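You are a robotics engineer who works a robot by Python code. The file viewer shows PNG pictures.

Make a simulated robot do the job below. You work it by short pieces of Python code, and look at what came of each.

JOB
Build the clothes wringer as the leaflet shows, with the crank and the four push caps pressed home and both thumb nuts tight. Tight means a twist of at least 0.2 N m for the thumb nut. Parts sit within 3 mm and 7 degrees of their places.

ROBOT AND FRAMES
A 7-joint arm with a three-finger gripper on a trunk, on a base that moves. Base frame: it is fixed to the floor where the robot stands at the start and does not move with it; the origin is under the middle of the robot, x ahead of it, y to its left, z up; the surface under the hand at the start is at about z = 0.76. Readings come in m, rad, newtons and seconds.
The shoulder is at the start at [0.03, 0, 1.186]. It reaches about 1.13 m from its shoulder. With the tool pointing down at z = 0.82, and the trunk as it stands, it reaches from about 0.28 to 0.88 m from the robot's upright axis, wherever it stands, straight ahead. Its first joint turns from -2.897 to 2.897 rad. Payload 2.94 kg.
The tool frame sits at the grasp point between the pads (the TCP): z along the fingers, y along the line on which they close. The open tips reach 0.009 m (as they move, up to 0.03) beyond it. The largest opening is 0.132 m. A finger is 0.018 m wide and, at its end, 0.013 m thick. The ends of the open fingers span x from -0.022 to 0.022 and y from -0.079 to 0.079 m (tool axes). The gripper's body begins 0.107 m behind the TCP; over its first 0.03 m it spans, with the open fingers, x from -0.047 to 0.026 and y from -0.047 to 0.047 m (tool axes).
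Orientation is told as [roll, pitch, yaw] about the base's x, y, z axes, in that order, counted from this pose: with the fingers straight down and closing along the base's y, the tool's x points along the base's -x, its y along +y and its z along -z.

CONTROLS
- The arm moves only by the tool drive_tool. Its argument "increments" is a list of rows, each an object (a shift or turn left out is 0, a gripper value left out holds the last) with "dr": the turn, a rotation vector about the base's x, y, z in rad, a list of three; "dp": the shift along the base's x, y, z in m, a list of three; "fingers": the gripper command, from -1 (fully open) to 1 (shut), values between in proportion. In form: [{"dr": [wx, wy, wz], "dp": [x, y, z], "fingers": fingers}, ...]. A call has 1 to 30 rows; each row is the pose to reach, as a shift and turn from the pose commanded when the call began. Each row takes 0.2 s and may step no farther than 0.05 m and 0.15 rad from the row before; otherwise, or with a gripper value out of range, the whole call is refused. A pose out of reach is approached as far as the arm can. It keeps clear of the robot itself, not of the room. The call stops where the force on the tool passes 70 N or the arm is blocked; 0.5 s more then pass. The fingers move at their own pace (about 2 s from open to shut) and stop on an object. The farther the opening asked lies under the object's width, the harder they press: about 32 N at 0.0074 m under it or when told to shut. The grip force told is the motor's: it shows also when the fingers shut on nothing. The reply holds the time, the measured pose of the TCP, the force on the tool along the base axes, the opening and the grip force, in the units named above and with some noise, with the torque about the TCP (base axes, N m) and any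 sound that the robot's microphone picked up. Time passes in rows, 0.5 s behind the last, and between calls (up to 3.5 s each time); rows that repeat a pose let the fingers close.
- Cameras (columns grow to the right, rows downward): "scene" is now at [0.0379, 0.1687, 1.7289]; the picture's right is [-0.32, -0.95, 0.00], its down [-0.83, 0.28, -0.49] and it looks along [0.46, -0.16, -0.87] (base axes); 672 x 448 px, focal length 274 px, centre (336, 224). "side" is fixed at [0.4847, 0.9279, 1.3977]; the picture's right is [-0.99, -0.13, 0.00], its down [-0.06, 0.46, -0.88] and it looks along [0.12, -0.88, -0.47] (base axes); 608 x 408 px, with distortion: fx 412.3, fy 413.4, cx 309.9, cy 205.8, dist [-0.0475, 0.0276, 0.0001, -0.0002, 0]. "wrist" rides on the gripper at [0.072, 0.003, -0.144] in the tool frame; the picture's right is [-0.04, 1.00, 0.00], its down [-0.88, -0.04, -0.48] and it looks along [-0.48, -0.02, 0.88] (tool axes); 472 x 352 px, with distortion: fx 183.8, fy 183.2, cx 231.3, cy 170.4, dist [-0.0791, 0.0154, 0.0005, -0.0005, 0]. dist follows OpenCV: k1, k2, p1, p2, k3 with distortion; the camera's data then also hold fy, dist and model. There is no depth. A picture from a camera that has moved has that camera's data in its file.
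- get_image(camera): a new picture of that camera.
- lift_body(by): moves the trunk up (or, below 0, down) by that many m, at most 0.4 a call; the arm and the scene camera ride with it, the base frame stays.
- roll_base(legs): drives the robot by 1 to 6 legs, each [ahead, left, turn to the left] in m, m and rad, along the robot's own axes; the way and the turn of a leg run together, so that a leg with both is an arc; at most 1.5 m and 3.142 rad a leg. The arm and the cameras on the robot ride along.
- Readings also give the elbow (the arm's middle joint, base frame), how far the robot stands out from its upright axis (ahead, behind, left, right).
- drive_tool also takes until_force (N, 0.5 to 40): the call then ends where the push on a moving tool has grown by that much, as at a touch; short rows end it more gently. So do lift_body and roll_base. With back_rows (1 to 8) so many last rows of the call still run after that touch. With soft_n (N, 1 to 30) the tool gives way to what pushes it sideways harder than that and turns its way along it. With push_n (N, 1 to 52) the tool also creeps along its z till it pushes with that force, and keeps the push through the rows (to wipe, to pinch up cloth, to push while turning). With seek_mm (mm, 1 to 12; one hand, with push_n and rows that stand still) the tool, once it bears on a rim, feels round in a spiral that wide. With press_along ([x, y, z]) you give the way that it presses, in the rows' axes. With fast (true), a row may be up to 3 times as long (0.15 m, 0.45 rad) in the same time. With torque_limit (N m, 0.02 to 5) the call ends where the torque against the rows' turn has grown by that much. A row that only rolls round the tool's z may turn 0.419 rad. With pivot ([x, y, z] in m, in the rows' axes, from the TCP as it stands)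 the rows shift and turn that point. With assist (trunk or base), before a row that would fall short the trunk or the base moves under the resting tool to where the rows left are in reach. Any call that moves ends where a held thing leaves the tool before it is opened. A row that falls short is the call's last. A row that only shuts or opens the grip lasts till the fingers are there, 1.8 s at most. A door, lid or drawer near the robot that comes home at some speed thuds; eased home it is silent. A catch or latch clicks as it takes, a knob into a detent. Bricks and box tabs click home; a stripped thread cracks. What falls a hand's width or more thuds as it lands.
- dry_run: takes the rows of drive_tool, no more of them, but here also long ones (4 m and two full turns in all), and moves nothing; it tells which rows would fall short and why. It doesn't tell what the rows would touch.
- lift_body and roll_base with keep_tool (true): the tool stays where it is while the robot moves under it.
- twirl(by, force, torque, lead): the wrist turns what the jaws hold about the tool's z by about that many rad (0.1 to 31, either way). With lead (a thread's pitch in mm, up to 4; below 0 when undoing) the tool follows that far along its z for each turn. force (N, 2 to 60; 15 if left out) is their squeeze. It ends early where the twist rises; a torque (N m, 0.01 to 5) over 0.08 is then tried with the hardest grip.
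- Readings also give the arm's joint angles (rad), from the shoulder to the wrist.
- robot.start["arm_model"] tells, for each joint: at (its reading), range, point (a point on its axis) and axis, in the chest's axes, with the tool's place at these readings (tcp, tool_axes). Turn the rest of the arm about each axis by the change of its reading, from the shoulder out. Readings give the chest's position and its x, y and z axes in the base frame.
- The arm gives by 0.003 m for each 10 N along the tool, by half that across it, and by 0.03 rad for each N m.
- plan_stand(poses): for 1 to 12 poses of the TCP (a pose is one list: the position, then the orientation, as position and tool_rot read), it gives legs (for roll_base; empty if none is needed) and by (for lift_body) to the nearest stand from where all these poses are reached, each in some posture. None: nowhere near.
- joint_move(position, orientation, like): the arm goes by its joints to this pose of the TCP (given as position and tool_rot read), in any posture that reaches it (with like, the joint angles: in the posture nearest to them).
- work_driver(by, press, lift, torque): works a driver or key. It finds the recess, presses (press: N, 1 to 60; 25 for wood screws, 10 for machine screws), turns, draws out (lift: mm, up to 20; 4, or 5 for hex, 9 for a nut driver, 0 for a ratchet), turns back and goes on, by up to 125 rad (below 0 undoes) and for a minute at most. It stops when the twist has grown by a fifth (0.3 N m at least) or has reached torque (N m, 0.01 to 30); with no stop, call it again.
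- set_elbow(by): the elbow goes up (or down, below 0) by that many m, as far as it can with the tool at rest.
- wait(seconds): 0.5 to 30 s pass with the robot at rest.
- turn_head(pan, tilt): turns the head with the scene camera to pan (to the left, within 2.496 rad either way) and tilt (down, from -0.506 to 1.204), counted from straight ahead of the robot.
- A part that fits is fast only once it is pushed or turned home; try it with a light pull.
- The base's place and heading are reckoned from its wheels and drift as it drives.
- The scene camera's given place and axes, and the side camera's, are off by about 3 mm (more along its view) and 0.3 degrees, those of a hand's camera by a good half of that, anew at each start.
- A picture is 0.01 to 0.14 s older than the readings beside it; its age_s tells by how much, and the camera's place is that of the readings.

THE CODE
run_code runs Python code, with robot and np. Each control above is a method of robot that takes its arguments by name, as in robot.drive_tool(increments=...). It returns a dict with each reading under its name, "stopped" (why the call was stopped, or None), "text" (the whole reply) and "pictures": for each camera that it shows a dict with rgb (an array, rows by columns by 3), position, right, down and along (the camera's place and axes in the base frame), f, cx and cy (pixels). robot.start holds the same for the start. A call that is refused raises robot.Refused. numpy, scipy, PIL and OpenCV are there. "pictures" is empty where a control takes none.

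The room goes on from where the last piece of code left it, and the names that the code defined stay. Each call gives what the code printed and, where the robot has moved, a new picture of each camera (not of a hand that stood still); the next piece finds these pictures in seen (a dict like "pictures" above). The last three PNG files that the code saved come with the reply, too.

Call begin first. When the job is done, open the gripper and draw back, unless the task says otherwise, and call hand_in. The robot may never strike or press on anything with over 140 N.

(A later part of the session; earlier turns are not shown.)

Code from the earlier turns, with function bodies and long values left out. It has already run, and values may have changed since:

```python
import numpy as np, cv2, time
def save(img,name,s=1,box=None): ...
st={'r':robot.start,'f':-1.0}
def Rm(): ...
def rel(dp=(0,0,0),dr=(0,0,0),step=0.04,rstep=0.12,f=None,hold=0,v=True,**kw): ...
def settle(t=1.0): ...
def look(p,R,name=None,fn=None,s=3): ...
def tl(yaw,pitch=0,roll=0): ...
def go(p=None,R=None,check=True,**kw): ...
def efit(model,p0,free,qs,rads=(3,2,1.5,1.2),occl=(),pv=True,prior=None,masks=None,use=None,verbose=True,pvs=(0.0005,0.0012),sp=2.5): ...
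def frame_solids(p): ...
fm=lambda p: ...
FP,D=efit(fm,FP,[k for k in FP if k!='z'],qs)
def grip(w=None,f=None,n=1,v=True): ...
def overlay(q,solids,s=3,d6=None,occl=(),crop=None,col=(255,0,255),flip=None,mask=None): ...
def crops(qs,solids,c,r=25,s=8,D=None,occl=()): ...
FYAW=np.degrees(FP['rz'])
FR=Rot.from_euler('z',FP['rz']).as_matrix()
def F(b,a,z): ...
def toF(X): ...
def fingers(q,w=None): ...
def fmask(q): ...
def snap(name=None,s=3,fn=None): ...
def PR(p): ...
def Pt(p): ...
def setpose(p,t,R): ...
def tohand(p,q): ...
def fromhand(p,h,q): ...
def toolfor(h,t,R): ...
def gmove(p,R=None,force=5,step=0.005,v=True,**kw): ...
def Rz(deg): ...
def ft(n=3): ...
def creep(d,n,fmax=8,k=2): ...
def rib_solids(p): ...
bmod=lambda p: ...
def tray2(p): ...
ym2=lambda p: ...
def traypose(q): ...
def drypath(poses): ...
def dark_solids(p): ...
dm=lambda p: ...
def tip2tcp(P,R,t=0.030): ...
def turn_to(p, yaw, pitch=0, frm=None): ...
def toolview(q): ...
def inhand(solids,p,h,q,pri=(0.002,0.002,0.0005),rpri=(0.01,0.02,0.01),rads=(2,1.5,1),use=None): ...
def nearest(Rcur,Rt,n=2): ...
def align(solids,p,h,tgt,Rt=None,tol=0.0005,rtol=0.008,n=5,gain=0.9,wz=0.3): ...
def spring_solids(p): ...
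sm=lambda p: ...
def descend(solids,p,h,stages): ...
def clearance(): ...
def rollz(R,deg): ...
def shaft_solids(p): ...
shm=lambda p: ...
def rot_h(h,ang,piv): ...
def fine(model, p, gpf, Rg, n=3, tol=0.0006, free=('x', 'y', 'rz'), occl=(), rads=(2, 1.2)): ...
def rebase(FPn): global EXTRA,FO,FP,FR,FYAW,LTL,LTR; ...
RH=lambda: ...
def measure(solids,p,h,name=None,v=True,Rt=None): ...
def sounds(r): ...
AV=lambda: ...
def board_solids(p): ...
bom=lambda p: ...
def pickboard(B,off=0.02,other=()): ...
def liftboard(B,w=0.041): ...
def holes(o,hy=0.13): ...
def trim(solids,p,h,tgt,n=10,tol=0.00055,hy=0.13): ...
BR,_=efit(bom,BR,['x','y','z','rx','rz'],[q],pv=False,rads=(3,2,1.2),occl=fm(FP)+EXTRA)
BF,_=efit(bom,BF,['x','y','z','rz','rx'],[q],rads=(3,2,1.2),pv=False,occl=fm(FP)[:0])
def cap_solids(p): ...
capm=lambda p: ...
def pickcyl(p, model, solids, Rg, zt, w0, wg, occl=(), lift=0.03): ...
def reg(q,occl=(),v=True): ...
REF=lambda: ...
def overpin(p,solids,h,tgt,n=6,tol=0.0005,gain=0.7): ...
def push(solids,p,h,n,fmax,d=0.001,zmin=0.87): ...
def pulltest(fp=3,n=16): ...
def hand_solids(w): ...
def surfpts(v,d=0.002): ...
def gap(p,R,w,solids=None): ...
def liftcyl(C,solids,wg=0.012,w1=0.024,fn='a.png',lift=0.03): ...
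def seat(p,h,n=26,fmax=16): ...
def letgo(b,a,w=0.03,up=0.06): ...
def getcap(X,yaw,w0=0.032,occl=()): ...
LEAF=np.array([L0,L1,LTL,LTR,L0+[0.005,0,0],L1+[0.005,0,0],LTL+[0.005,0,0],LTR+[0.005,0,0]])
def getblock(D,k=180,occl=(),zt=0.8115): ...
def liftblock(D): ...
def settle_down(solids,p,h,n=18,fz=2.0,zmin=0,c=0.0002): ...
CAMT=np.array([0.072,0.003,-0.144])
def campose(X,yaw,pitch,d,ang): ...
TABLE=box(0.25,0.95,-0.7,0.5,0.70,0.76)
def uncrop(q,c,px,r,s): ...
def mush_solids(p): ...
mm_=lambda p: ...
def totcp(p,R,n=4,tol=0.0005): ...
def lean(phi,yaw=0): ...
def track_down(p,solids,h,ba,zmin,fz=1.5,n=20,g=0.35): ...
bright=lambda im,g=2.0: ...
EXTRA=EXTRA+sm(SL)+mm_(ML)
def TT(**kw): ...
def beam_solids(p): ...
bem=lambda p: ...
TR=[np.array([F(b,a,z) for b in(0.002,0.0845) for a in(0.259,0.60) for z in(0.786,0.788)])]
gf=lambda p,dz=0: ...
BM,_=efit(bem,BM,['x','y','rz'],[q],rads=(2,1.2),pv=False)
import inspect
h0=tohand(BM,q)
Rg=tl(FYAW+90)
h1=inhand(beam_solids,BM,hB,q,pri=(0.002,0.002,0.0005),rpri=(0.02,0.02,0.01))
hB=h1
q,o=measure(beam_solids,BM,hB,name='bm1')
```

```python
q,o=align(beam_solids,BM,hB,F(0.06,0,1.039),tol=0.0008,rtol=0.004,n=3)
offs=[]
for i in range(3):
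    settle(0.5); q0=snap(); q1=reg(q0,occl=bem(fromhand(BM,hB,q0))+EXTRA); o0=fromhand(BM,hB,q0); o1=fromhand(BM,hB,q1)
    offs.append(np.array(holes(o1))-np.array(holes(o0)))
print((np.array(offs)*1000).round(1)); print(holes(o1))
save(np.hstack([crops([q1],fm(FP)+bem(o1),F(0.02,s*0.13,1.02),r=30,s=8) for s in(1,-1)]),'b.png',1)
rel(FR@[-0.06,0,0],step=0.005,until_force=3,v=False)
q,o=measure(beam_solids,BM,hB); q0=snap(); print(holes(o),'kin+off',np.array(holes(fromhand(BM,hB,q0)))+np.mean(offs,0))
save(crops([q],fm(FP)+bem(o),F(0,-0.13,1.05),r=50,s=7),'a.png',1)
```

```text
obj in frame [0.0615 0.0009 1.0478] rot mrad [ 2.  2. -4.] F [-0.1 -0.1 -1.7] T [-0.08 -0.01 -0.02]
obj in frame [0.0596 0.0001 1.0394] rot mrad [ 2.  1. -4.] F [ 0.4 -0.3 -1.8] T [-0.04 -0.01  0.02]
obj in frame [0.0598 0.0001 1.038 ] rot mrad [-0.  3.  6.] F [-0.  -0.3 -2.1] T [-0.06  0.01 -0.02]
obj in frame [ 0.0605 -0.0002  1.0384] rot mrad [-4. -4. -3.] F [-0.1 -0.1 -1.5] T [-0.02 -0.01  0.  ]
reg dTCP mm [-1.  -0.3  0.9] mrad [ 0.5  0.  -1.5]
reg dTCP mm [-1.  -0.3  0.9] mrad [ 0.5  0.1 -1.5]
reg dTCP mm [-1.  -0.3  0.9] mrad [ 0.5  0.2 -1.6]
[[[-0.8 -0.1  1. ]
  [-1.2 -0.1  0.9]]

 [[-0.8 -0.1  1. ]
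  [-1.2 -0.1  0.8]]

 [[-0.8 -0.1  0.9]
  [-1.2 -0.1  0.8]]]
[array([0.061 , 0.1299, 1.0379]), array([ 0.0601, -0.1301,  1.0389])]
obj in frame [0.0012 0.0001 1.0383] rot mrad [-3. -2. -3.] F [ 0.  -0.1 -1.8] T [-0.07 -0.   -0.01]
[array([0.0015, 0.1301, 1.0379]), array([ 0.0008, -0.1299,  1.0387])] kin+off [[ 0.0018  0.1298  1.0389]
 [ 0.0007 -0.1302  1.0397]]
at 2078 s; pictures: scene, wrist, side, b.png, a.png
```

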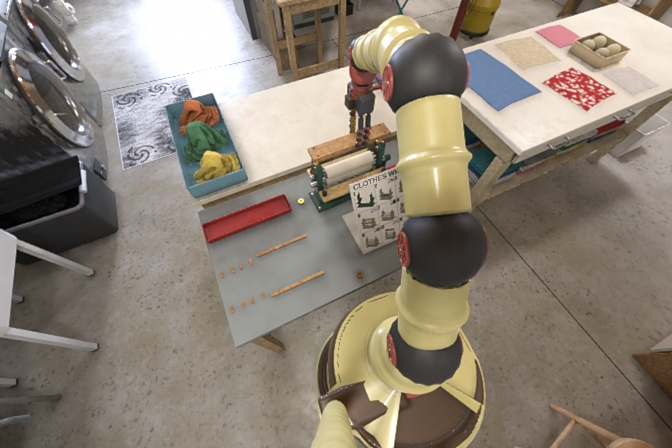

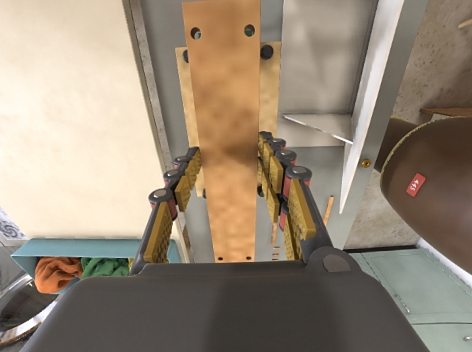

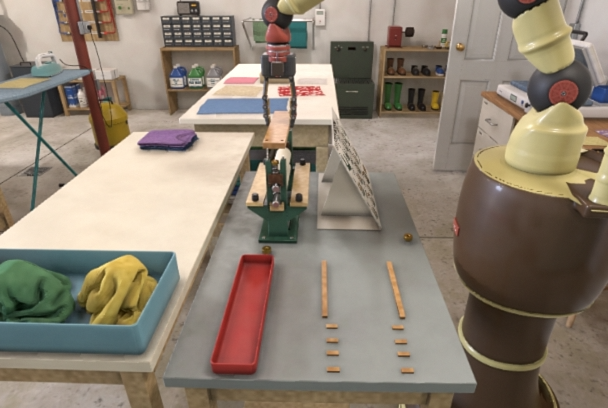

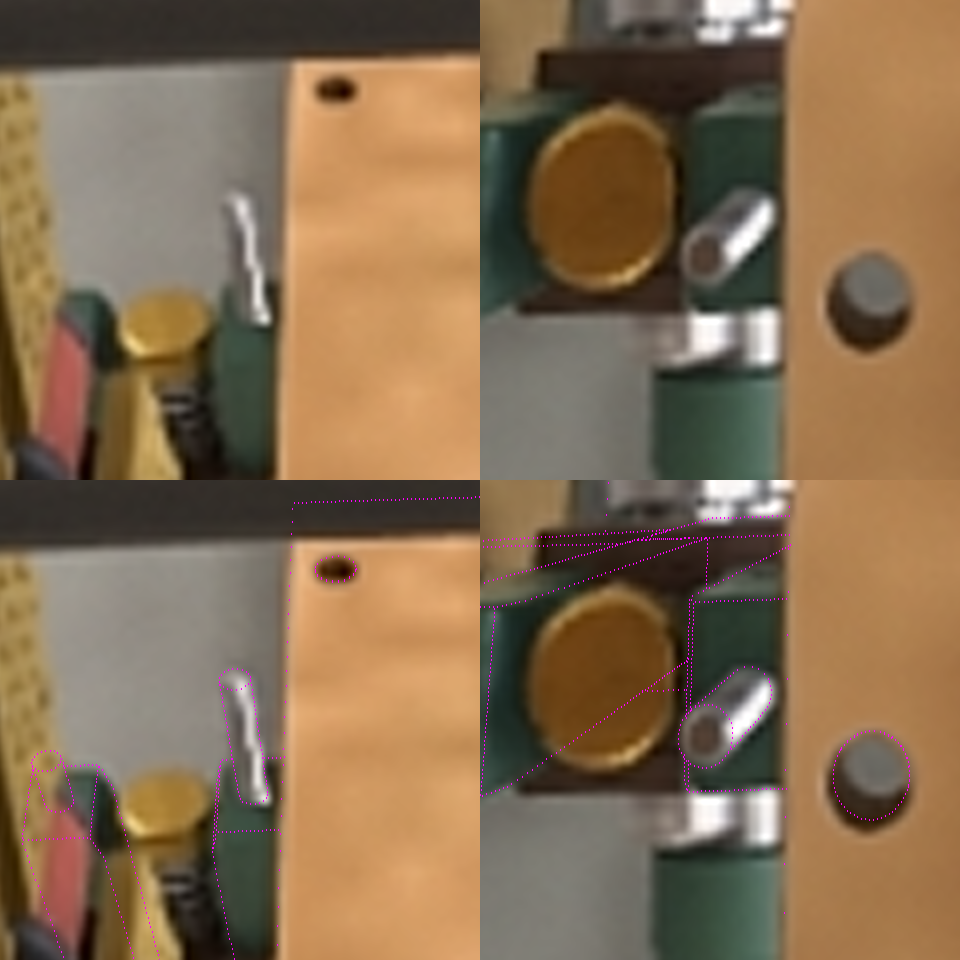

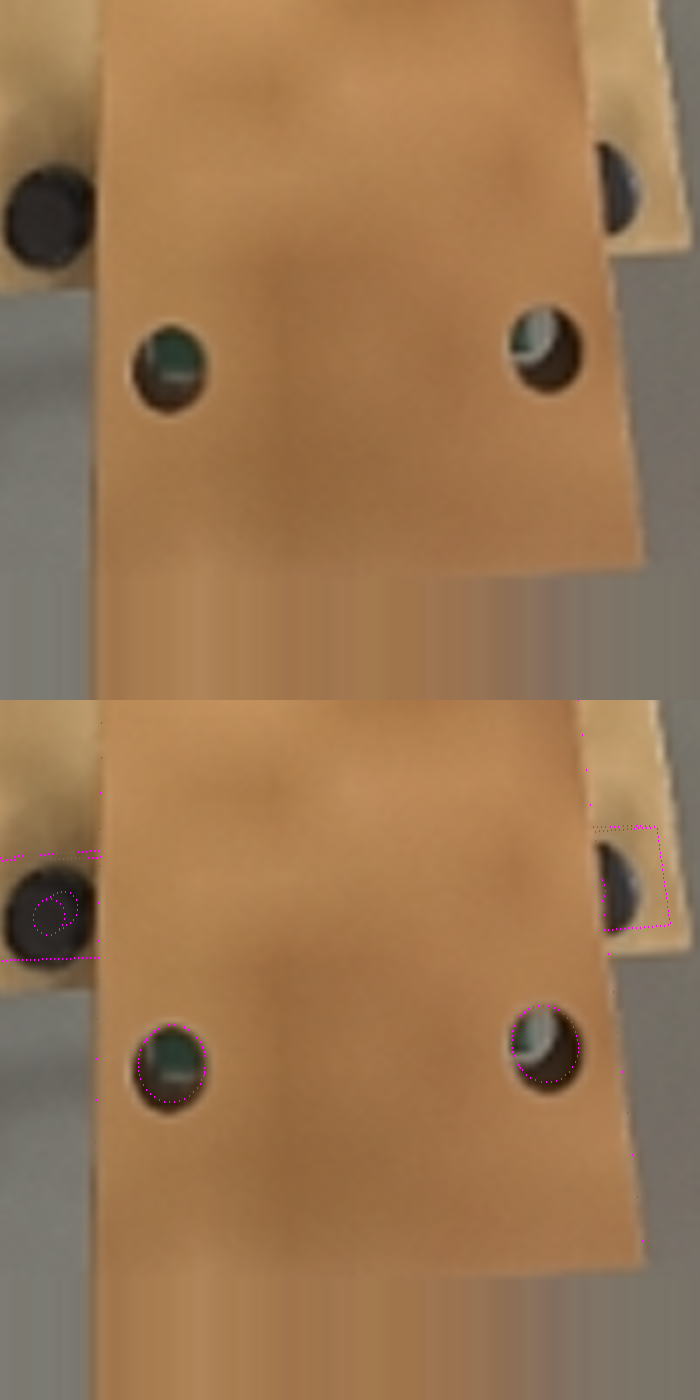

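```python
BM['hr']=0.0040
hB=inhand(beam_solids,BM,hB,snap(),pri=(0.002,0.002,0.0003),rpri=(0.01,0.01,0.01),rads=(1.2,1))
rel([0,0,-0.003],v=False)
q,o=trim(beam_solids,BM,hB,[0,0,1.035],n=8,tol=0.0006)
print(holes(o))
save(crops([q],fm(FP)+bem(o),F(0,-0.13,1.05),r=40,s=8),'a.png',1)
```

```text
x=-0.0270(0.1) y=-0.0003(0.1) z=0.0362(0.3) rx=-0.0011(9.5) ry=0.0028(4.3) rz=0.0005(0.9) n [185]
obj in frame [ 0.0005 -0.0006  1.0356] rot mrad [-7. -2. -3.] F [ 0.3 -0.1 -2. ] T [-0.04 -0.02  0.  ]
obj in frame [ 0.0005 -0.0006  1.0357] rot mrad [-7. -2. -3.] F [ 0.1  0.2 -2.2] T [-0.06 -0.01  0.02]
obj in frame [0.0001 0.0002 1.0364] rot mrad [-6. -2. -3.] F [-0.   0.  -1.7] T [-0.04  0.01  0.  ]
hole err mm [[ 0.49  0.22]
 [-0.2   0.23]]
[array([0.0005, 0.1302, 1.0356]), array([-0.0002, -0.1298,  1.0371])]
at 2081 s; pictures: scene, wrist, side, a.png
```

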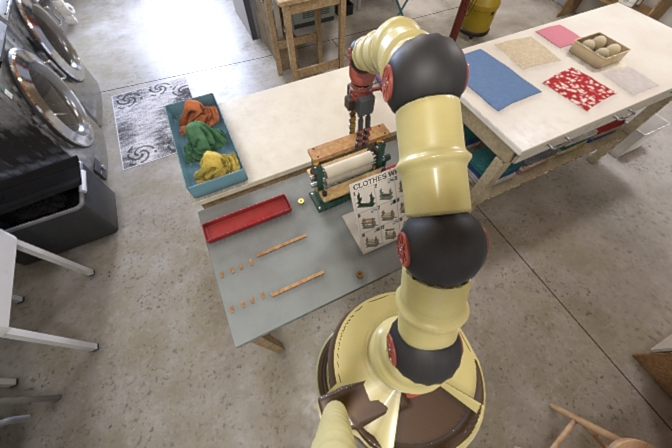

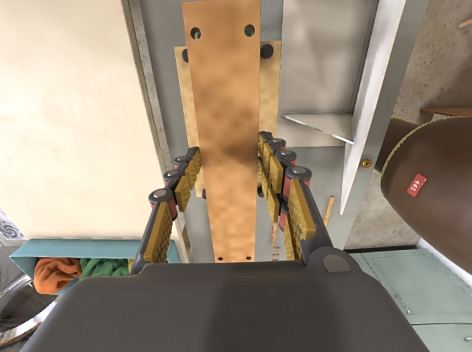

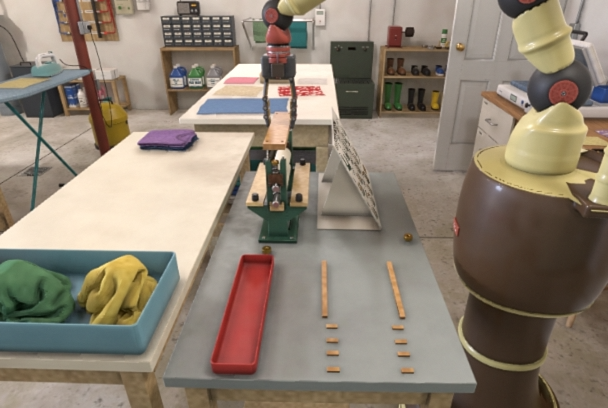

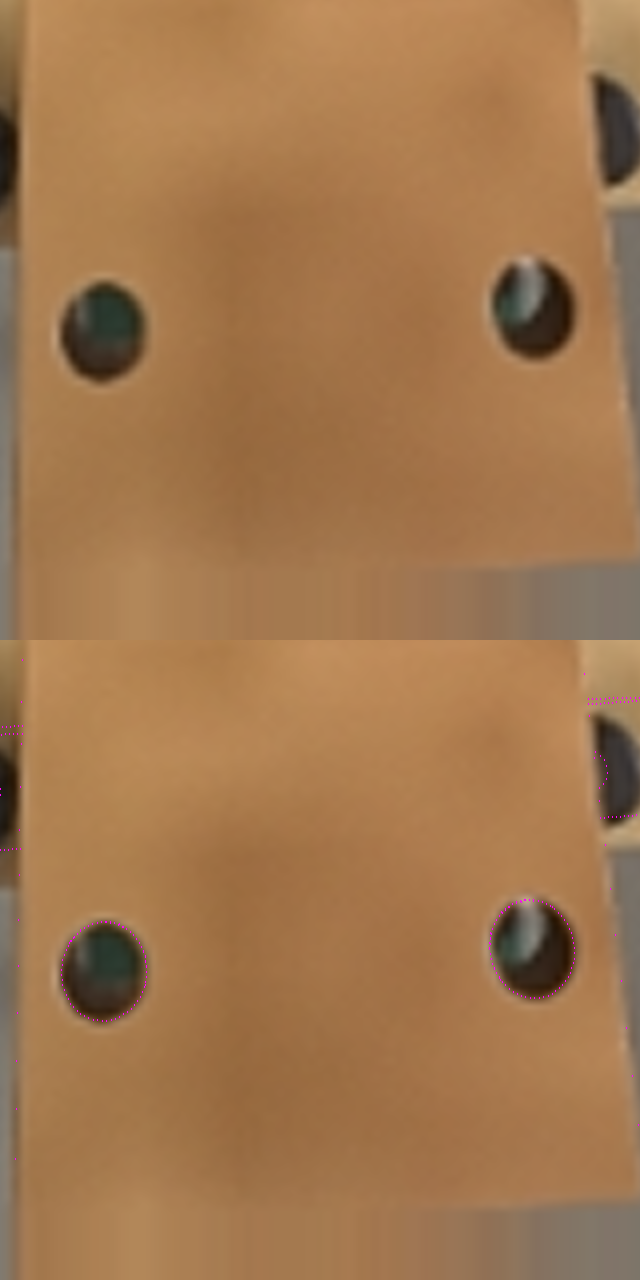

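```python
for i in range(14):
    e=-toF(Pt(o))[:2]; e=np.clip(e*0.35,-0.0005,0.0005)*(np.abs(e)>0.0003)
    rel(FR@np.r_[e,-0.001],v=False); q,o=measure(beam_solids,BM,hB)
    f=np.array(st['r']['mean force'])+[0,0,1.8]
    if f[2]>0.7 or np.linalg.norm(f)>2 or o['z']<1.024: break
print(holes(o))
h1=inhand(beam_solids,BM,hB,snap(),pri=(0.002,0.002,0.0003),rpri=(0.01,0.01,0.01),rads=(1.2,1))
save(crops([q],fm(FP)+bem(o),F(0,-0.13,1.04),r=40,s=8),'a.png',1)
```

```text
obj in frame [0.0006 0.0002 1.0361] rot mrad [-6. -2. -3.] F [-0.2 -0.  -1.9] T [-0.04  0.    0.01]
obj in frame [0.0002 0.0009 1.0348] rot mrad [-7. -1. -2.] F [-0.1 -0.1 -1.8] T [-0.07  0.01 -0.03]
obj in frame [ 0.0003 -0.0001  1.0326] rot mrad [-7. -1. -3.] F [ 0.   0.3 -1.6] T [-0.06 -0.01 -0.02]
obj in frame [-0.0003  0.0001  1.0323] rot mrad [-7. -2. -2.] F [ 0.3  0.  -1.8] T [-0.06 -0.03 -0.01]
obj in frame [-0.0003  0.0007  1.0307] rot mrad [-6. -3. -3.] F [-0.1 -0.1 -1.9] T [-0.05  0.01  0.01]
obj in frame [-0.0003 -0.0003  1.0303] rot mrad [-7. -3. -3.] F [-0.   0.3 -1.7] T [-0.06  0.01  0.02]
obj in frame [-0.0004 -0.0001  1.0285] rot mrad [-6. -2. -0.] F [ 0.6 -0.3 -1.8] T [-0.04 -0.03  0.05]
obj in frame [0.0001 0.0006 1.0272] rot mrad [-8. -2. -4.] F [-0.5  0.1 -1.8] T [-0.07 -0.    0.02]
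obj in frame [-0.0004 -0.0004  1.0265] rot mrad [-7. -3.  1.] F [ 0.7  0.1 -1.9] T [-0.1  -0.01  0.08]
obj in frame [-0.0002  0.0002  1.0258] rot mrad [-7. -2. -1.] F [ 0.3 -0.2 -2. ] T [-0.06  0.05  0.01]
obj in frame [-0.0001  0.0002  1.025 ] rot mrad [-6. -2. -4.] F [ 0.   0.1 -1.9] T [-0.04 -0.02  0.01]
obj in frame [ 0.0001 -0.0008  1.0229] rot mrad [-6. -1. -4.] F [-0.3  0.1 -2. ] T [-0.05 -0.    0.  ]
[array([0.0006, 0.1292, 1.022 ]), array([-0.0003, -0.1308,  1.0237])]
x=-0.0270(0.1) y=-0.0003(0.1) z=0.0361(0.3) rx=-0.0008(9.5) ry=0.0007(4.3) rz=0.0000(0.9) n [187]
at 2097 s; pictures: scene, wrist, side, a.png
```

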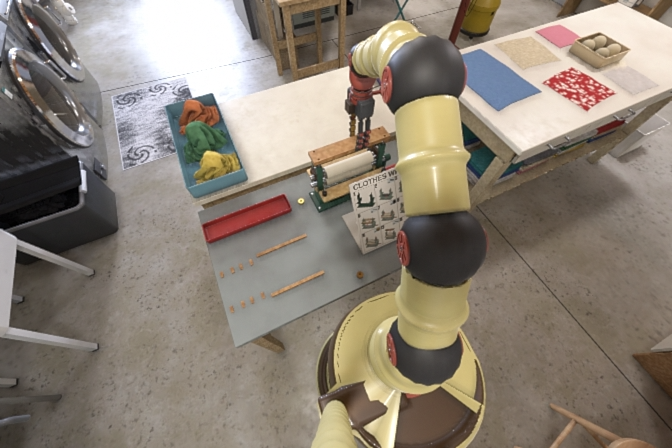

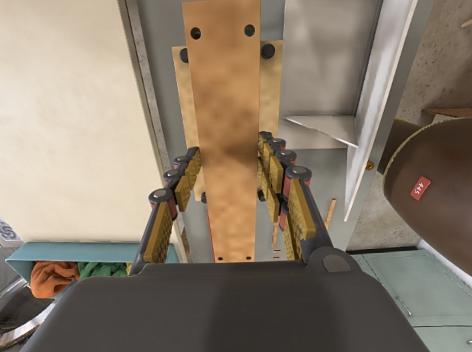

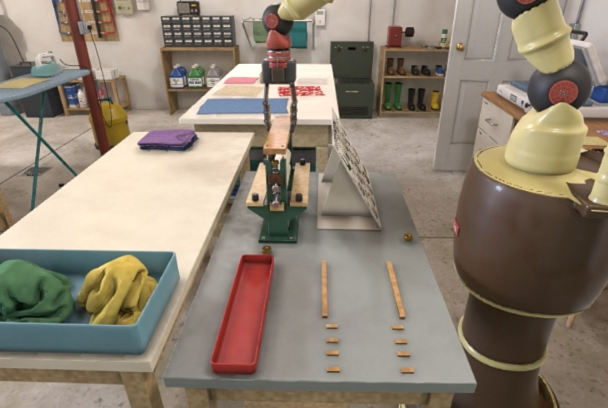

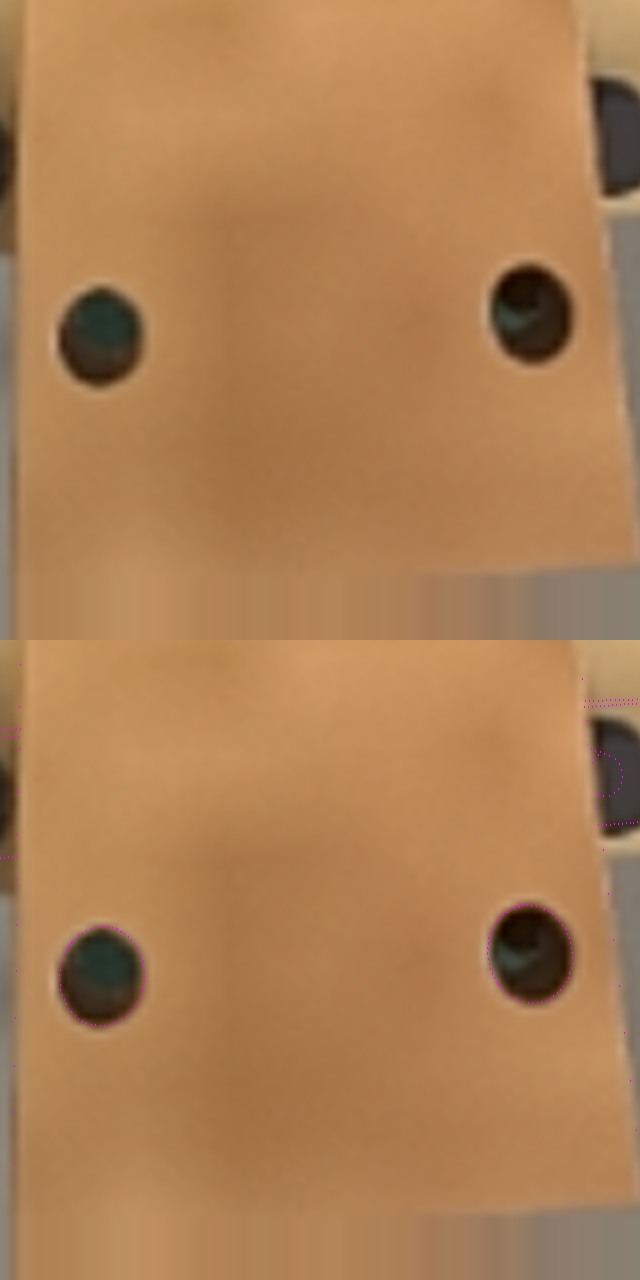

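```python
for i in range(28):
    e=-toF(Pt(o))[:2]; e=np.clip(e*0.3,-0.0004,0.0004)*(np.abs(e)>0.0004)
    rel(FR@np.r_[e,-0.001],v=False); q,o=measure(beam_solids,BM,hB)
    f=np.array(st['r']['mean force'])+[0,0,1.8]
    if f[2]>1.8 or np.linalg.norm(f)>3 or o['z']<0.998: break
print(holes(o))
h1=inhand(beam_solids,BM,hB,snap(),pri=(0.002,0.002,0.0003),rpri=(0.01,0.01,0.01),rads=(1.2,1))
print(holes(fromhand(BM,h1,q)))
save(np.hstack([crops([q],fm(FP)+bem(o),F(0,s*0.13,1.02),r=40,s=7) for s in (1,-1)]),'a.png',1)
```

```text
obj in frame [-0.0003 -0.0004  1.0224] rot mrad [-6. -2. -2.] F [ 0.6  0.2 -1.6] T [-0.08 -0.    0.05]
obj in frame [-0.0005  0.0002  1.0212] rot mrad [-7. -3.  1.] F [ 1.1 -0.1 -1.7] T [-0.08 -0.03  0.07]
obj in frame [0.0002 0.0001 1.0202] rot mrad [-7.  0. -2.] F [ 0.1  0.1 -1.6] T [-0.04 -0.02  0.01]
obj in frame [0.0002 0.     1.0203] rot mrad [-7.  0. -2.] F [ 0.1  0.3 -1.7] T [-0.07  0.02  0.02]
obj in frame [0.0001 0.     1.0185] rot mrad [-7. -2. -2.] F [-0.3 -0.3 -1.8] T [-0.03  0.03  0.01]
obj in frame [0.0006 0.0002 1.018 ] rot mrad [-6. -1. -3.] F [ 0.   0.1 -1.9] T [-0.05  0.01 -0.02]
obj in frame [-0.0005 -0.0003  1.0168] rot mrad [-7. -3. -1.] F [ 0.3  0.  -1.8] T [-0.03 -0.01  0.03]
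obj in frame [-0.0001 -0.0004  1.0164] rot mrad [-7. -3. -2.] F [-0.2 -0.2 -1.8] T [-0.05 -0.05  0.  ]
obj in frame [0.0002 0.0002 1.0143] rot mrad [-7. -1. -3.] F [ 0.2  0.  -2.2] T [-0.05 -0.02  0.  ]
obj in frame [ 0.0006 -0.0001  1.0139] rot mrad [-6. -1. -2.] F [-0.1  0.2 -1.8] T [-0.08 -0.01  0.02]
obj in frame [0.0007 0.0004 1.0125] rot mrad [-7. -2. -2.] F [ 0.1  0.  -2. ] T [0.   0.01 0.01]
obj in frame [-0.0001 -0.001   1.0126] rot mrad [-6. -1. -1.] F [-0.2 -0.2 -1.9] T [-0.01 -0.01 -0.03]
obj in frame [-0.0003  0.0001  1.0101] rot mrad [-6. -3.  2.] F [ 1.  -0.1 -1.9] T [-0.06 -0.03  0.11]
obj in frame [ 0.     -0.      1.0097] rot mrad [-6. -2. -2.] F [ 0.4  0.2 -1.8] T [-0.06  0.02  0.01]
obj in frame [0.0002 0.     1.0088] rot mrad [-6. -1. -2.] F [-0.1  0.1 -2. ] T [-0.06 -0.    0.  ]
obj in frame [-0.0004  0.0002  1.0076] rot mrad [-6. -3.  3.] F [ 1.  -0.3 -2.1] T [-0.03 -0.04  0.14]
obj in frame [-0.0004 -0.      1.0076] rot mrad [-6. -3.  3.] F [ 1.1 -0.3 -2. ] T [-0.06 -0.02  0.15]
obj in frame [0.0001 0.0004 1.0059] rot mrad [-7. -1. -1.] F [ 0.2  0.2 -1.8] T [-0.02  0.    0.02]
obj in frame [-0.0002 -0.0003  1.0052] rot mrad [-7. -2.  0.] F [ 0.6 -0.1 -2. ] T [-0.07 -0.07  0.11]
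obj in frame [0.0008 0.0008 1.0034] rot mrad [-7. -1. -2.] F [-0.3 -0.  -1.6] T [-0.07 -0.01  0.  ]
obj in frame [-0.0002  0.0003  1.0031] rot mrad [-7. -3.  1.] F [ 0.9 -0.  -2.2] T [-0.02 -0.03  0.07]
obj in frame [-0.0006 -0.0001  1.0017] rot mrad [-6. -4.  2.] F [ 2.   0.  -1.8] T [ 0.06 -0.02  0.2 ]
obj in frame [-0.0006 -0.0002  1.0017] rot mrad [-4. -5.  1.] F [ 3.   0.5 -0. ] T [ 0.05 -0.06  0.2 ]
[array([-0.0007,  0.1298,  1.0012]), array([-0.0005, -0.1302,  1.0021])]
x=-0.0269(0.1) y=-0.0004(0.1) z=0.0361(0.3) rx=-0.0013(9.6) ry=0.0005(4.6) rz=0.0003(0.9) n [185]
[array([-0.0006,  0.1297,  1.0011]), array([-0.0005, -0.1303,  1.0022])]
at 2126 s; pictures: scene, wrist, side, a.png
```

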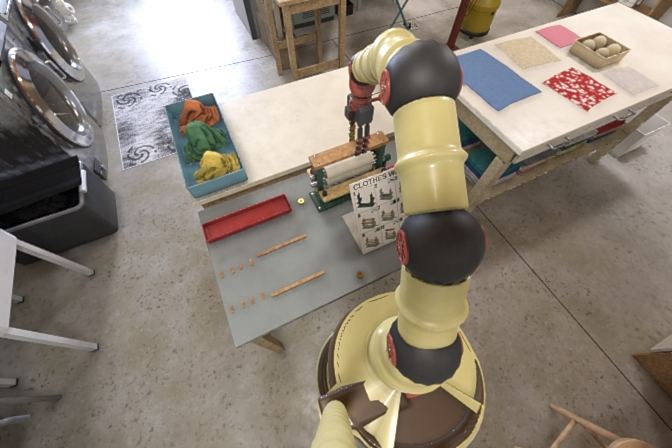

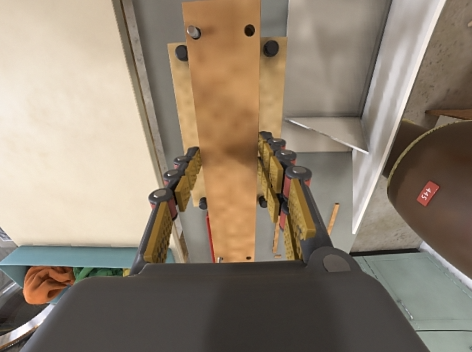

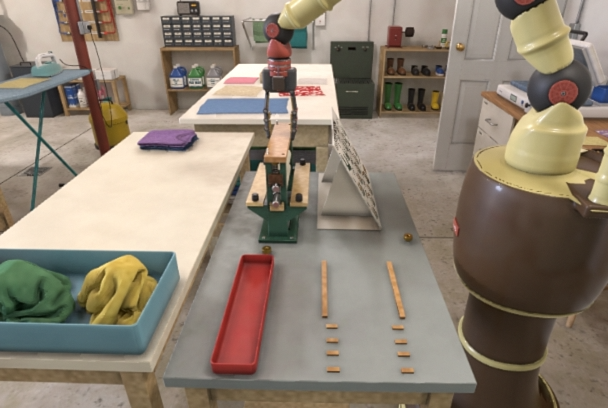

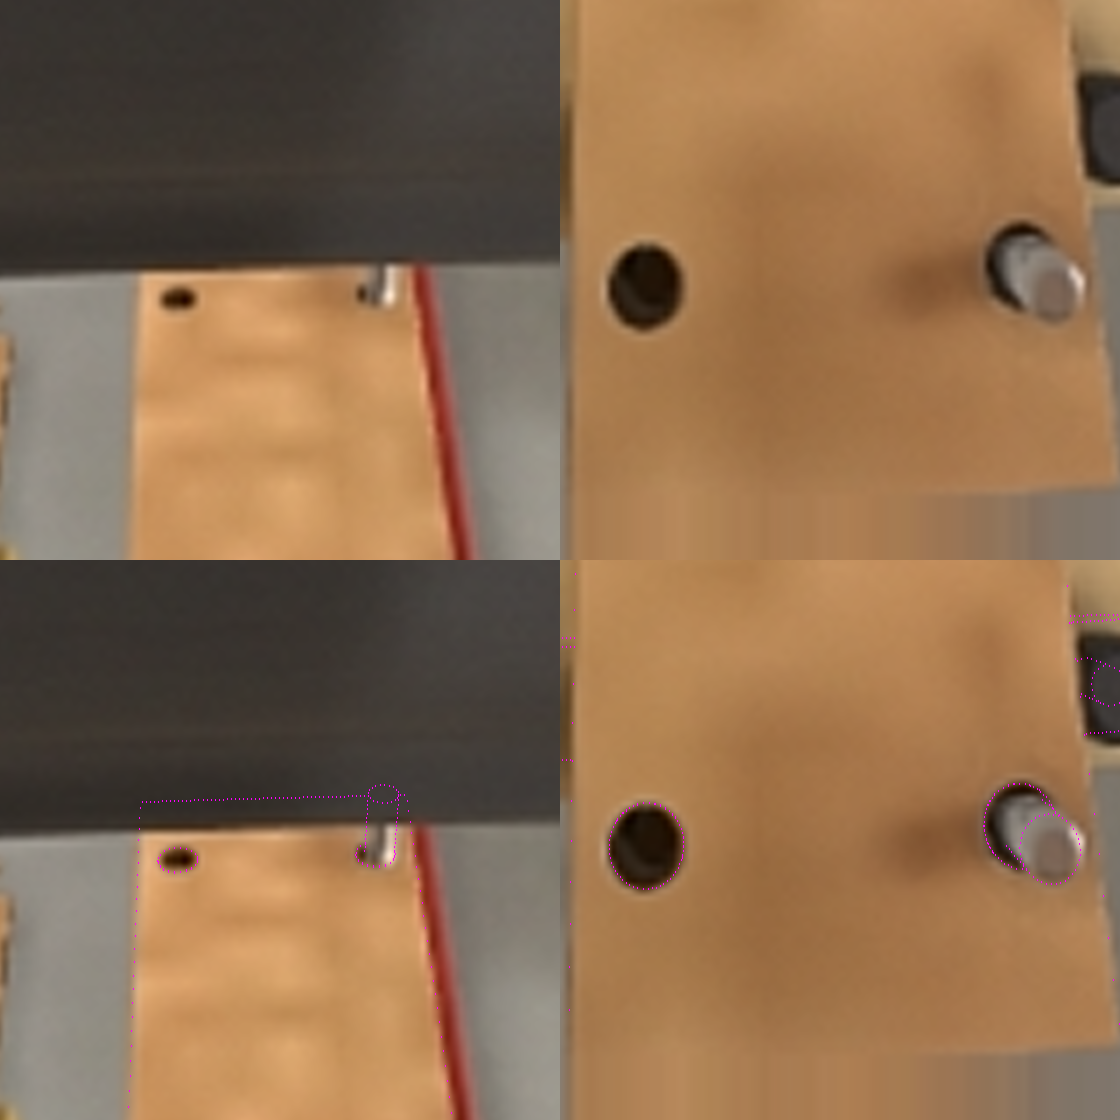

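```python
rel(FR@[0.0007,0,-0.0007],v=False); q,o=measure(beam_solids,BM,hB)
grip(0.0600,n=1); grip(0.075,n=1); print(ft(1))
r=rel([0,0,0.07],step=0.01,until_force=3)
grip(f=-1,v=False)
BM.update(x=o['x'],y=o['y'],z=1.0005,rx=0,ry=0,rz=o['rz'])
qs=[]
for a in (-0.03,0.10):
    q=look(F(-0.03,a,1.13),Rg); qs.append(reg(q,occl=bem(BM)+EXTRA))
BM2,_=efit(bem,BM,['x','y','z','rz','rx'],qs,rads=(2,1.2),pv=False)
print(toF(Pt(BM2)),holes(BM2))
save(overlay(qs[-1],bem(BM2)+fm(FP),3),'a.png',1)
```

```text
obj in frame [-0.0001 -0.0003  1.0011] rot mrad [-0.  1.  0.] F [0.5 0.1 0. ] T [0.09 0.05 0.09]
p [ 0.7275 -0.2137  1.0355] rpy [-0.004 -0.003  1.688] F [-0.1, -0.9, 0.0] T [0.0, 0.0, 0.0] w 0.0602 0.1 stop: None ['mean force: [-0.4, -0.08, 0.57]', "joints allow a turn about the tool's z of: [4.887, -1.047]"]
p [ 0.7265 -0.2135  1.0363] rpy [-0.009  0.     1.687] F [-0.8, -0.1, 0.7] T [0.0, -0.04, -0.01] w 0.075 0.3 stop: None ['mean force: [-0.21, 0.14, 0.1]', "joints allow a turn about the tool's z of: [4.887, -1.047]"]
(array([0.0139, 0.5521, 0.14  ]), array([-0.0035, -0.0298, -0.01  ]))
p [ 0.7269 -0.2129  1.1063] rpy [-0.009  0.     1.687] F [-0.2, -0.4, 0.4] T [-0.02, -0.02, 0.02] w 0.075 0.1 stop: None ["joints allow a turn about the tool's z of: [4.887, -1.047]"]
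reg dTCP mm [-0.5 -0.1  0.4] mrad [0.6 0.9 0.4]
reg dTCP mm [-0.9 -0.2  0.1] mrad [-0.5  1.8 -0.7]
x=0.7235(0.1) y=-0.1864(0.2) z=1.0008(0.5) rz=0.1171(0.9) rx=0.0048(5.7) n [383, 236]
[-0.0004  0.0002  1.0008] [array([-0.0006,  0.1302,  1.0014]), array([-0.0003, -0.1298,  1.0001])]
at 2140 s; pictures: scene, wrist, side, a.png
```

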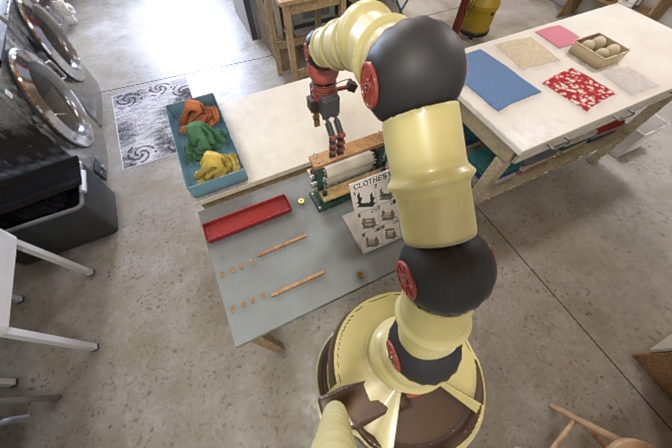

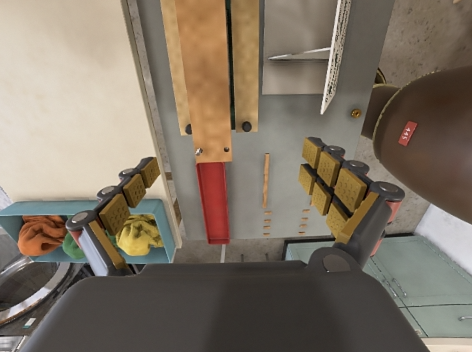

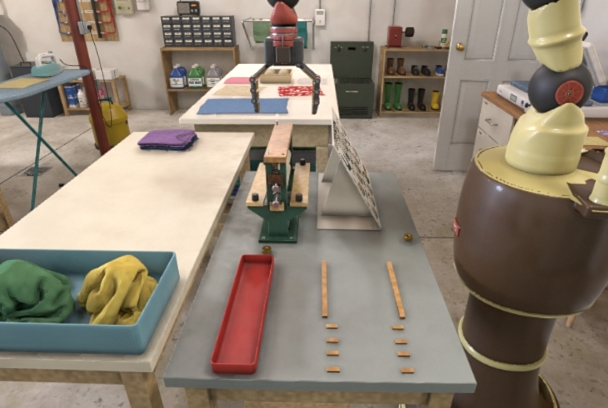

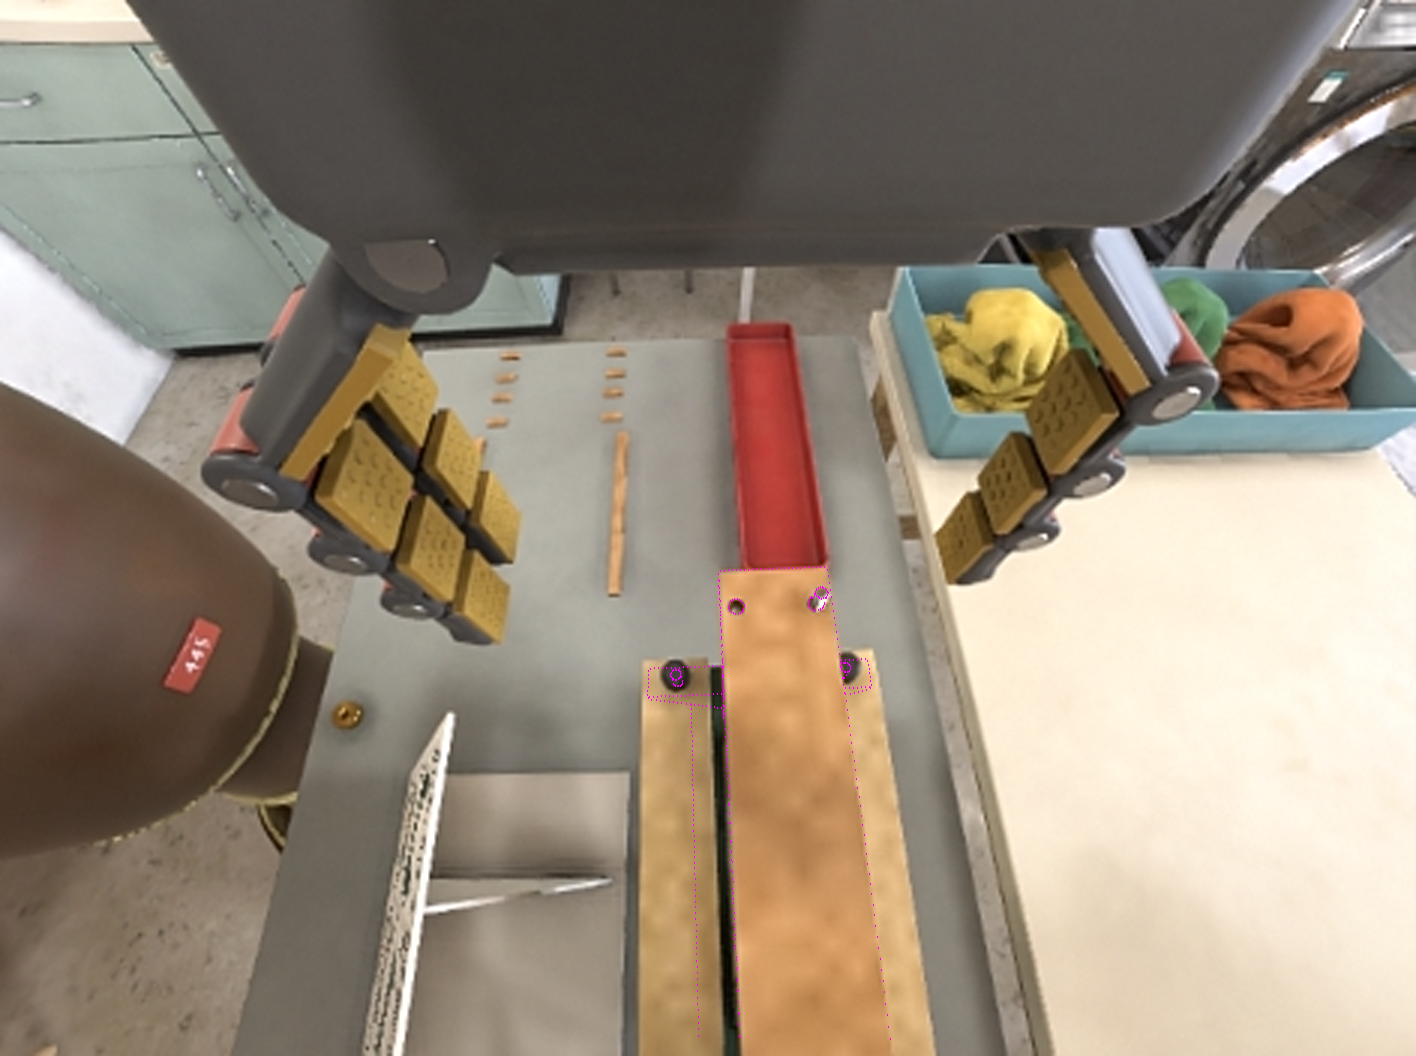

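```python
BM=BM2; BM.update(rx=0,z=1.0007)
EXTRA=EXTRA+bem(BM)[:1]
REF=lambda:bom(BF)[:1]+bom(BR)[:1]+bem(BM)[:1]
N1=np.array([0.728,0.019,0.76]); print(toF(N1))
for yaw in (-90,-60,-45,-30,0,30,45,60,90,135,180):
    print(yaw,gap(N1+[0,0,0.032],tl(FYAW+yaw),0.032))
print(CAMT)
go(F(-0.03,0.30,1.13),Rg,v=False)
turn_to(F(-0.03,0.30,1.10),FYAW-90,frm=FYAW+90)
qa=look(F(0.02,0.27,0.90),tl(FYAW-90),'n1a')
save(crops([qa],[],N1+[0,0,0.005],r=40,s=8)[:640],'a.png',1)
```

```text
[0.0277 0.2038 0.76  ]
-90 {'two': 20.0, 'thumb': 33.0, 'two_up': 24.0, 'thumb_up': 31.0, 'palm': -3.0, 'body': -6.0, 'cam': 70.0}
-60 {'two': 31.0, 'thumb': 16.0, 'two_up': 32.0, 'thumb_up': 9.0, 'palm': -6.0, 'body': -8.0, 'cam': 55.0}
-45 {'two': 38.0, 'thumb': 10.0, 'two_up': 37.0, 'thumb_up': 1.0, 'palm': -2.0, 'body': -7.0, 'cam': 46.0}
-30 {'two': 45.0, 'thumb': 6.0, 'two_up': 42.0, 'thumb_up': -0.0, 'palm': 0.0, 'body': -2.0, 'cam': 37.0}
0 {'two': 52.0, 'thumb': 7.0, 'two_up': 50.0, 'thumb_up': 4.0, 'palm': -3.0, 'body': -6.0, 'cam': 21.0}
30 {'two': 45.0, 'thumb': 6.0, 'two_up': 46.0, 'thumb_up': 10.0, 'palm': 7.0, 'body': -8.0, 'cam': -2.0}
45 {'two': 38.0, 'thumb': 10.0, 'two_up': 38.0, 'thumb_up': 14.0, 'palm': 13.0, 'body': -7.0, 'cam': -9.0}
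60 {'two': 31.0, 'thumb': 16.0, 'two_up': 32.0, 'thumb_up': 19.0, 'palm': 16.0, 'body': -2.0, 'cam': -9.0}
90 {'two': 20.0, 'thumb': 33.0, 'two_up': 19.0, 'thumb_up': 31.0, 'palm': 18.0, 'body': -6.0, 'cam': -8.0}
135 {'two': 1.0, 'thumb': 47.0, 'two_up': -3.0, 'thumb_up': 42.0, 'palm': -2.0, 'body': -7.0, 'cam': 17.0}
180 {'two': 7.0, 'thumb': 52.0, 'two_up': -3.0, 'thumb_up': 51.0, 'palm': -3.0, 'body': -6.0, 'cam': 35.0}
[ 0.072  0.003 -0.144]
at 2152 s; pictures: scene, wrist, side, a.png
```

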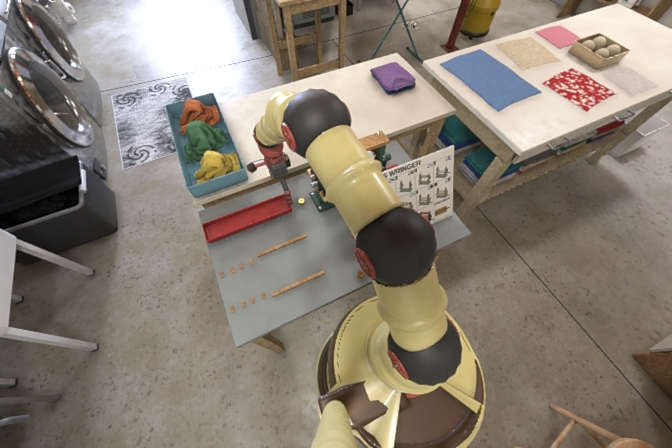

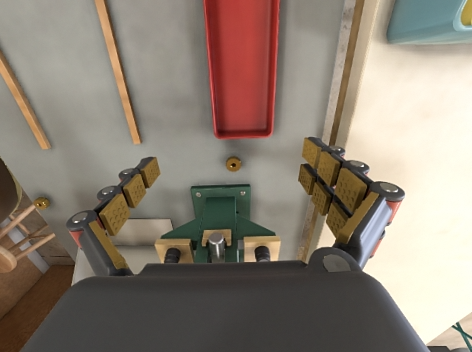

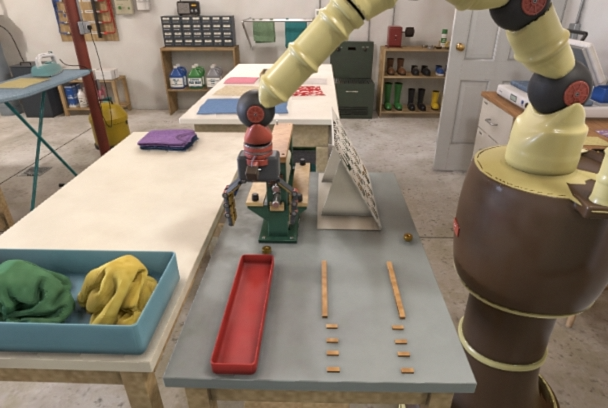

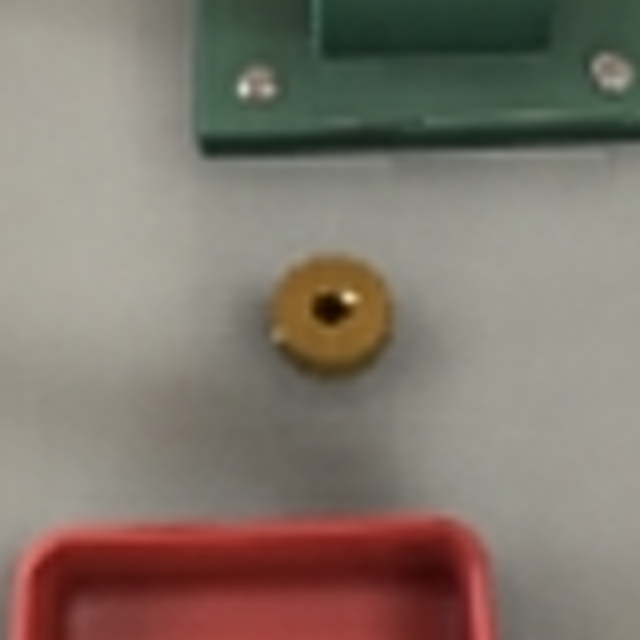

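```python
TRS=TR if isinstance(TR,list) else [TR]
print(type(TR),type(LEAF),type(TABLE))
def aslist(x): 
    if isinstance(x,dict): return []
    return x if isinstance(x,list) else [x]
OBS=lambda:fm(FP)+EXTRA+aslist(LEAF)+aslist(TABLE)+RT
RT=[np.array([F(b,a,z) for b in(-0.005,0.086) for a in(0.245,0.56) for z in(0.76,0.789)])]
for yaw in (-30,-45,-60):
  for pitch in (-30,-45,-60,30,45):
    for d,ang in((0.17,60),(0.2,70)):
        p,R=campose(N1+[0,0,0.008],FYAW+yaw,pitch,d,ang)
        g=gap(p,R,0.132,OBS()); print(yaw,pitch,d,ang,toF(p),R[:,2].round(2),min(g.values()))
```

```text
<class 'list'> <class 'numpy.ndarray'> <class 'numpy.ndarray'>
-30 -30 0.17 60 [0.0151 0.2076 0.7643] [ 0.46 -0.2  -0.87] -30.0
-30 -30 0.2 70 [-0.0202  0.2279  0.7477] [ 0.46 -0.2  -0.87] -30.0
-30 -45 0.17 60 [0.031  0.1984 0.8021] [ 0.65 -0.28 -0.71] -14.0
-30 -45 0.2 70 [-0.0042  0.2188  0.7855] [ 0.65 -0.28 -0.71] -14.0
-30 -60 0.17 60 [0.0379 0.1944 0.8434] [ 0.8  -0.34 -0.5 ] -10.0
-30 -60 0.2 70 [0.0027 0.2148 0.8268] [ 0.8  -0.34 -0.5 ] -10.0
-30 30 0.17 60 [-0.1096  0.2796  0.6923] [-0.46  0.2  -0.87] -30.0
-30 30 0.2 70 [-0.1449  0.2999  0.6757] [-0.46  0.2  -0.87] -30.0
-30 45 0.17 60 [-0.1454  0.3002  0.7003] [-0.65  0.28 -0.71] -30.0
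-30 45 0.2 70 [-0.1806  0.3206  0.6837] [-0.65  0.28 -0.71] -30.0
-45 -30 0.17 60 [0.0165 0.2107 0.7643] [ 0.39 -0.31 -0.87] -30.0
-45 -30 0.2 70 [-0.0123  0.2395  0.7477] [ 0.39 -0.31 -0.87] -30.0
-45 -45 0.17 60 [0.0295 0.1977 0.8021] [ 0.55 -0.44 -0.71] -11.0
-45 -45 0.2 70 [0.0007 0.2265 0.7855] [ 0.55 -0.44 -0.71] -14.0
-45 -60 0.17 60 [0.0352 0.1921 0.8434] [ 0.68 -0.54 -0.5 ] -10.0
-45 -60 0.2 70 [0.0064 0.2209 0.8268] [ 0.68 -0.54 -0.5 ] 1.0
-45 30 0.17 60 [-0.0853  0.3126  0.6923] [-0.39  0.31 -0.87] -30.0
-45 30 0.2 70 [-0.1141  0.3413  0.6757] [-0.39  0.31 -0.87] -30.0
-45 45 0.17 60 [-0.1145  0.3417  0.7003] [-0.55  0.44 -0.71] -30.0
-45 45 0.2 70 [-0.1433  0.3705  0.6837] [-0.55  0.44 -0.71] -30.0
-60 -30 0.17 60 [0.0187 0.2134 0.7643] [ 0.3  -0.4  -0.87] -30.0
-60 -30 0.2 70 [-0.0017  0.2487  0.7477] [ 0.3  -0.4  -0.87] -30.0
-60 -45 0.17 60 [0.0279 0.1975 0.8021] [ 0.42 -0.57 -0.71] -4.0
-60 -45 0.2 70 [0.0075 0.2327 0.7855] [ 0.42 -0.57 -0.71] -14.0
-60 -60 0.17 60 [0.0319 0.1906 0.8434] [ 0.52 -0.69 -0.5 ] -10.0
-60 -60 0.2 70 [0.0115 0.2258 0.8268] [ 0.52 -0.69 -0.5 ] 3.0
-60 30 0.17 60 [-0.0533  0.3381  0.6923] [-0.3   0.4  -0.87] -30.0
-60 30 0.2 70 [-0.0737  0.3734  0.6757] [-0.3   0.4  -0.87] -30.0
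-60 45 0.17 60 [-0.0739  0.3738  0.7003] [-0.42  0.57 -0.71] -30.0
-60 45 0.2 70 [-0.0943  0.4091  0.6837] [-0.42  0.57 -0.71] -30.0
at 2152 s; pictures: none, as the robot has not moved
```

```python
c=[]
for yaw in (-15,-30,-45,-60):
  for pitch in (-20,-30,-40,-50):
    for d,ang in((0.24,62),(0.26,66),(0.28,70)):
        p,R=campose(N1+[0,0,0.008],FYAW+yaw,pitch,d,ang)
        if p[2]<0.785: continue
        g=gap(p,R,0.132,OBS())
        if min(g.values())>=20: print(yaw,pitch,d,ang,toF(p),R[:,2].round(2),min(g.values()))
```

```text
-15 -50 0.28 70 [-0.0759  0.2284  0.8264] [ 0.76 -0.11 -0.64] 20.0
at 2152 s; pictures: none, as the robot has not moved
```

```python
p,R=campose(N1+[0,0,0.008],FYAW-12,-48,0.27,67); print(toF(p),gap(p,R,0.132,OBS()))
go(F(-0.03,0.30,0.97),tl(FYAW-90),v=False)
go(F(-0.10,0.29,0.97),tl(FYAW-12,-48),v=False)
go(p+FR@[-0.02,0.02,0.05],R,v=False)
r=gmove(p,R,force=4,step=0.01); settle(1.0); qb=snap('n1b')
save(np.hstack([crops([q_],[],N1+[0,0,0.005],r=25,s=12)[:600] for q_ in(qa,qb)]),'a.png',1)
```

```text
[-0.0642  0.2202  0.8306] {'two': 22.0, 'thumb': 10.0, 'two_up': 73.0, 'thumb_up': 18.0, 'palm': 46.0, 'body': 66.0, 'cam': 88.0}
p [0.6353 0.0254 0.8307] rpy [-0.001 -0.838 -0.093] F [-0.7, 1.1, -0.2] T [0.0, -0.02, 0.02] w 0.1322 0.1 stop: None ["joints allow a turn about the tool's z of: [0.175, -6.109]"]
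at 2162 s; pictures: scene, wrist, side, a.png
```

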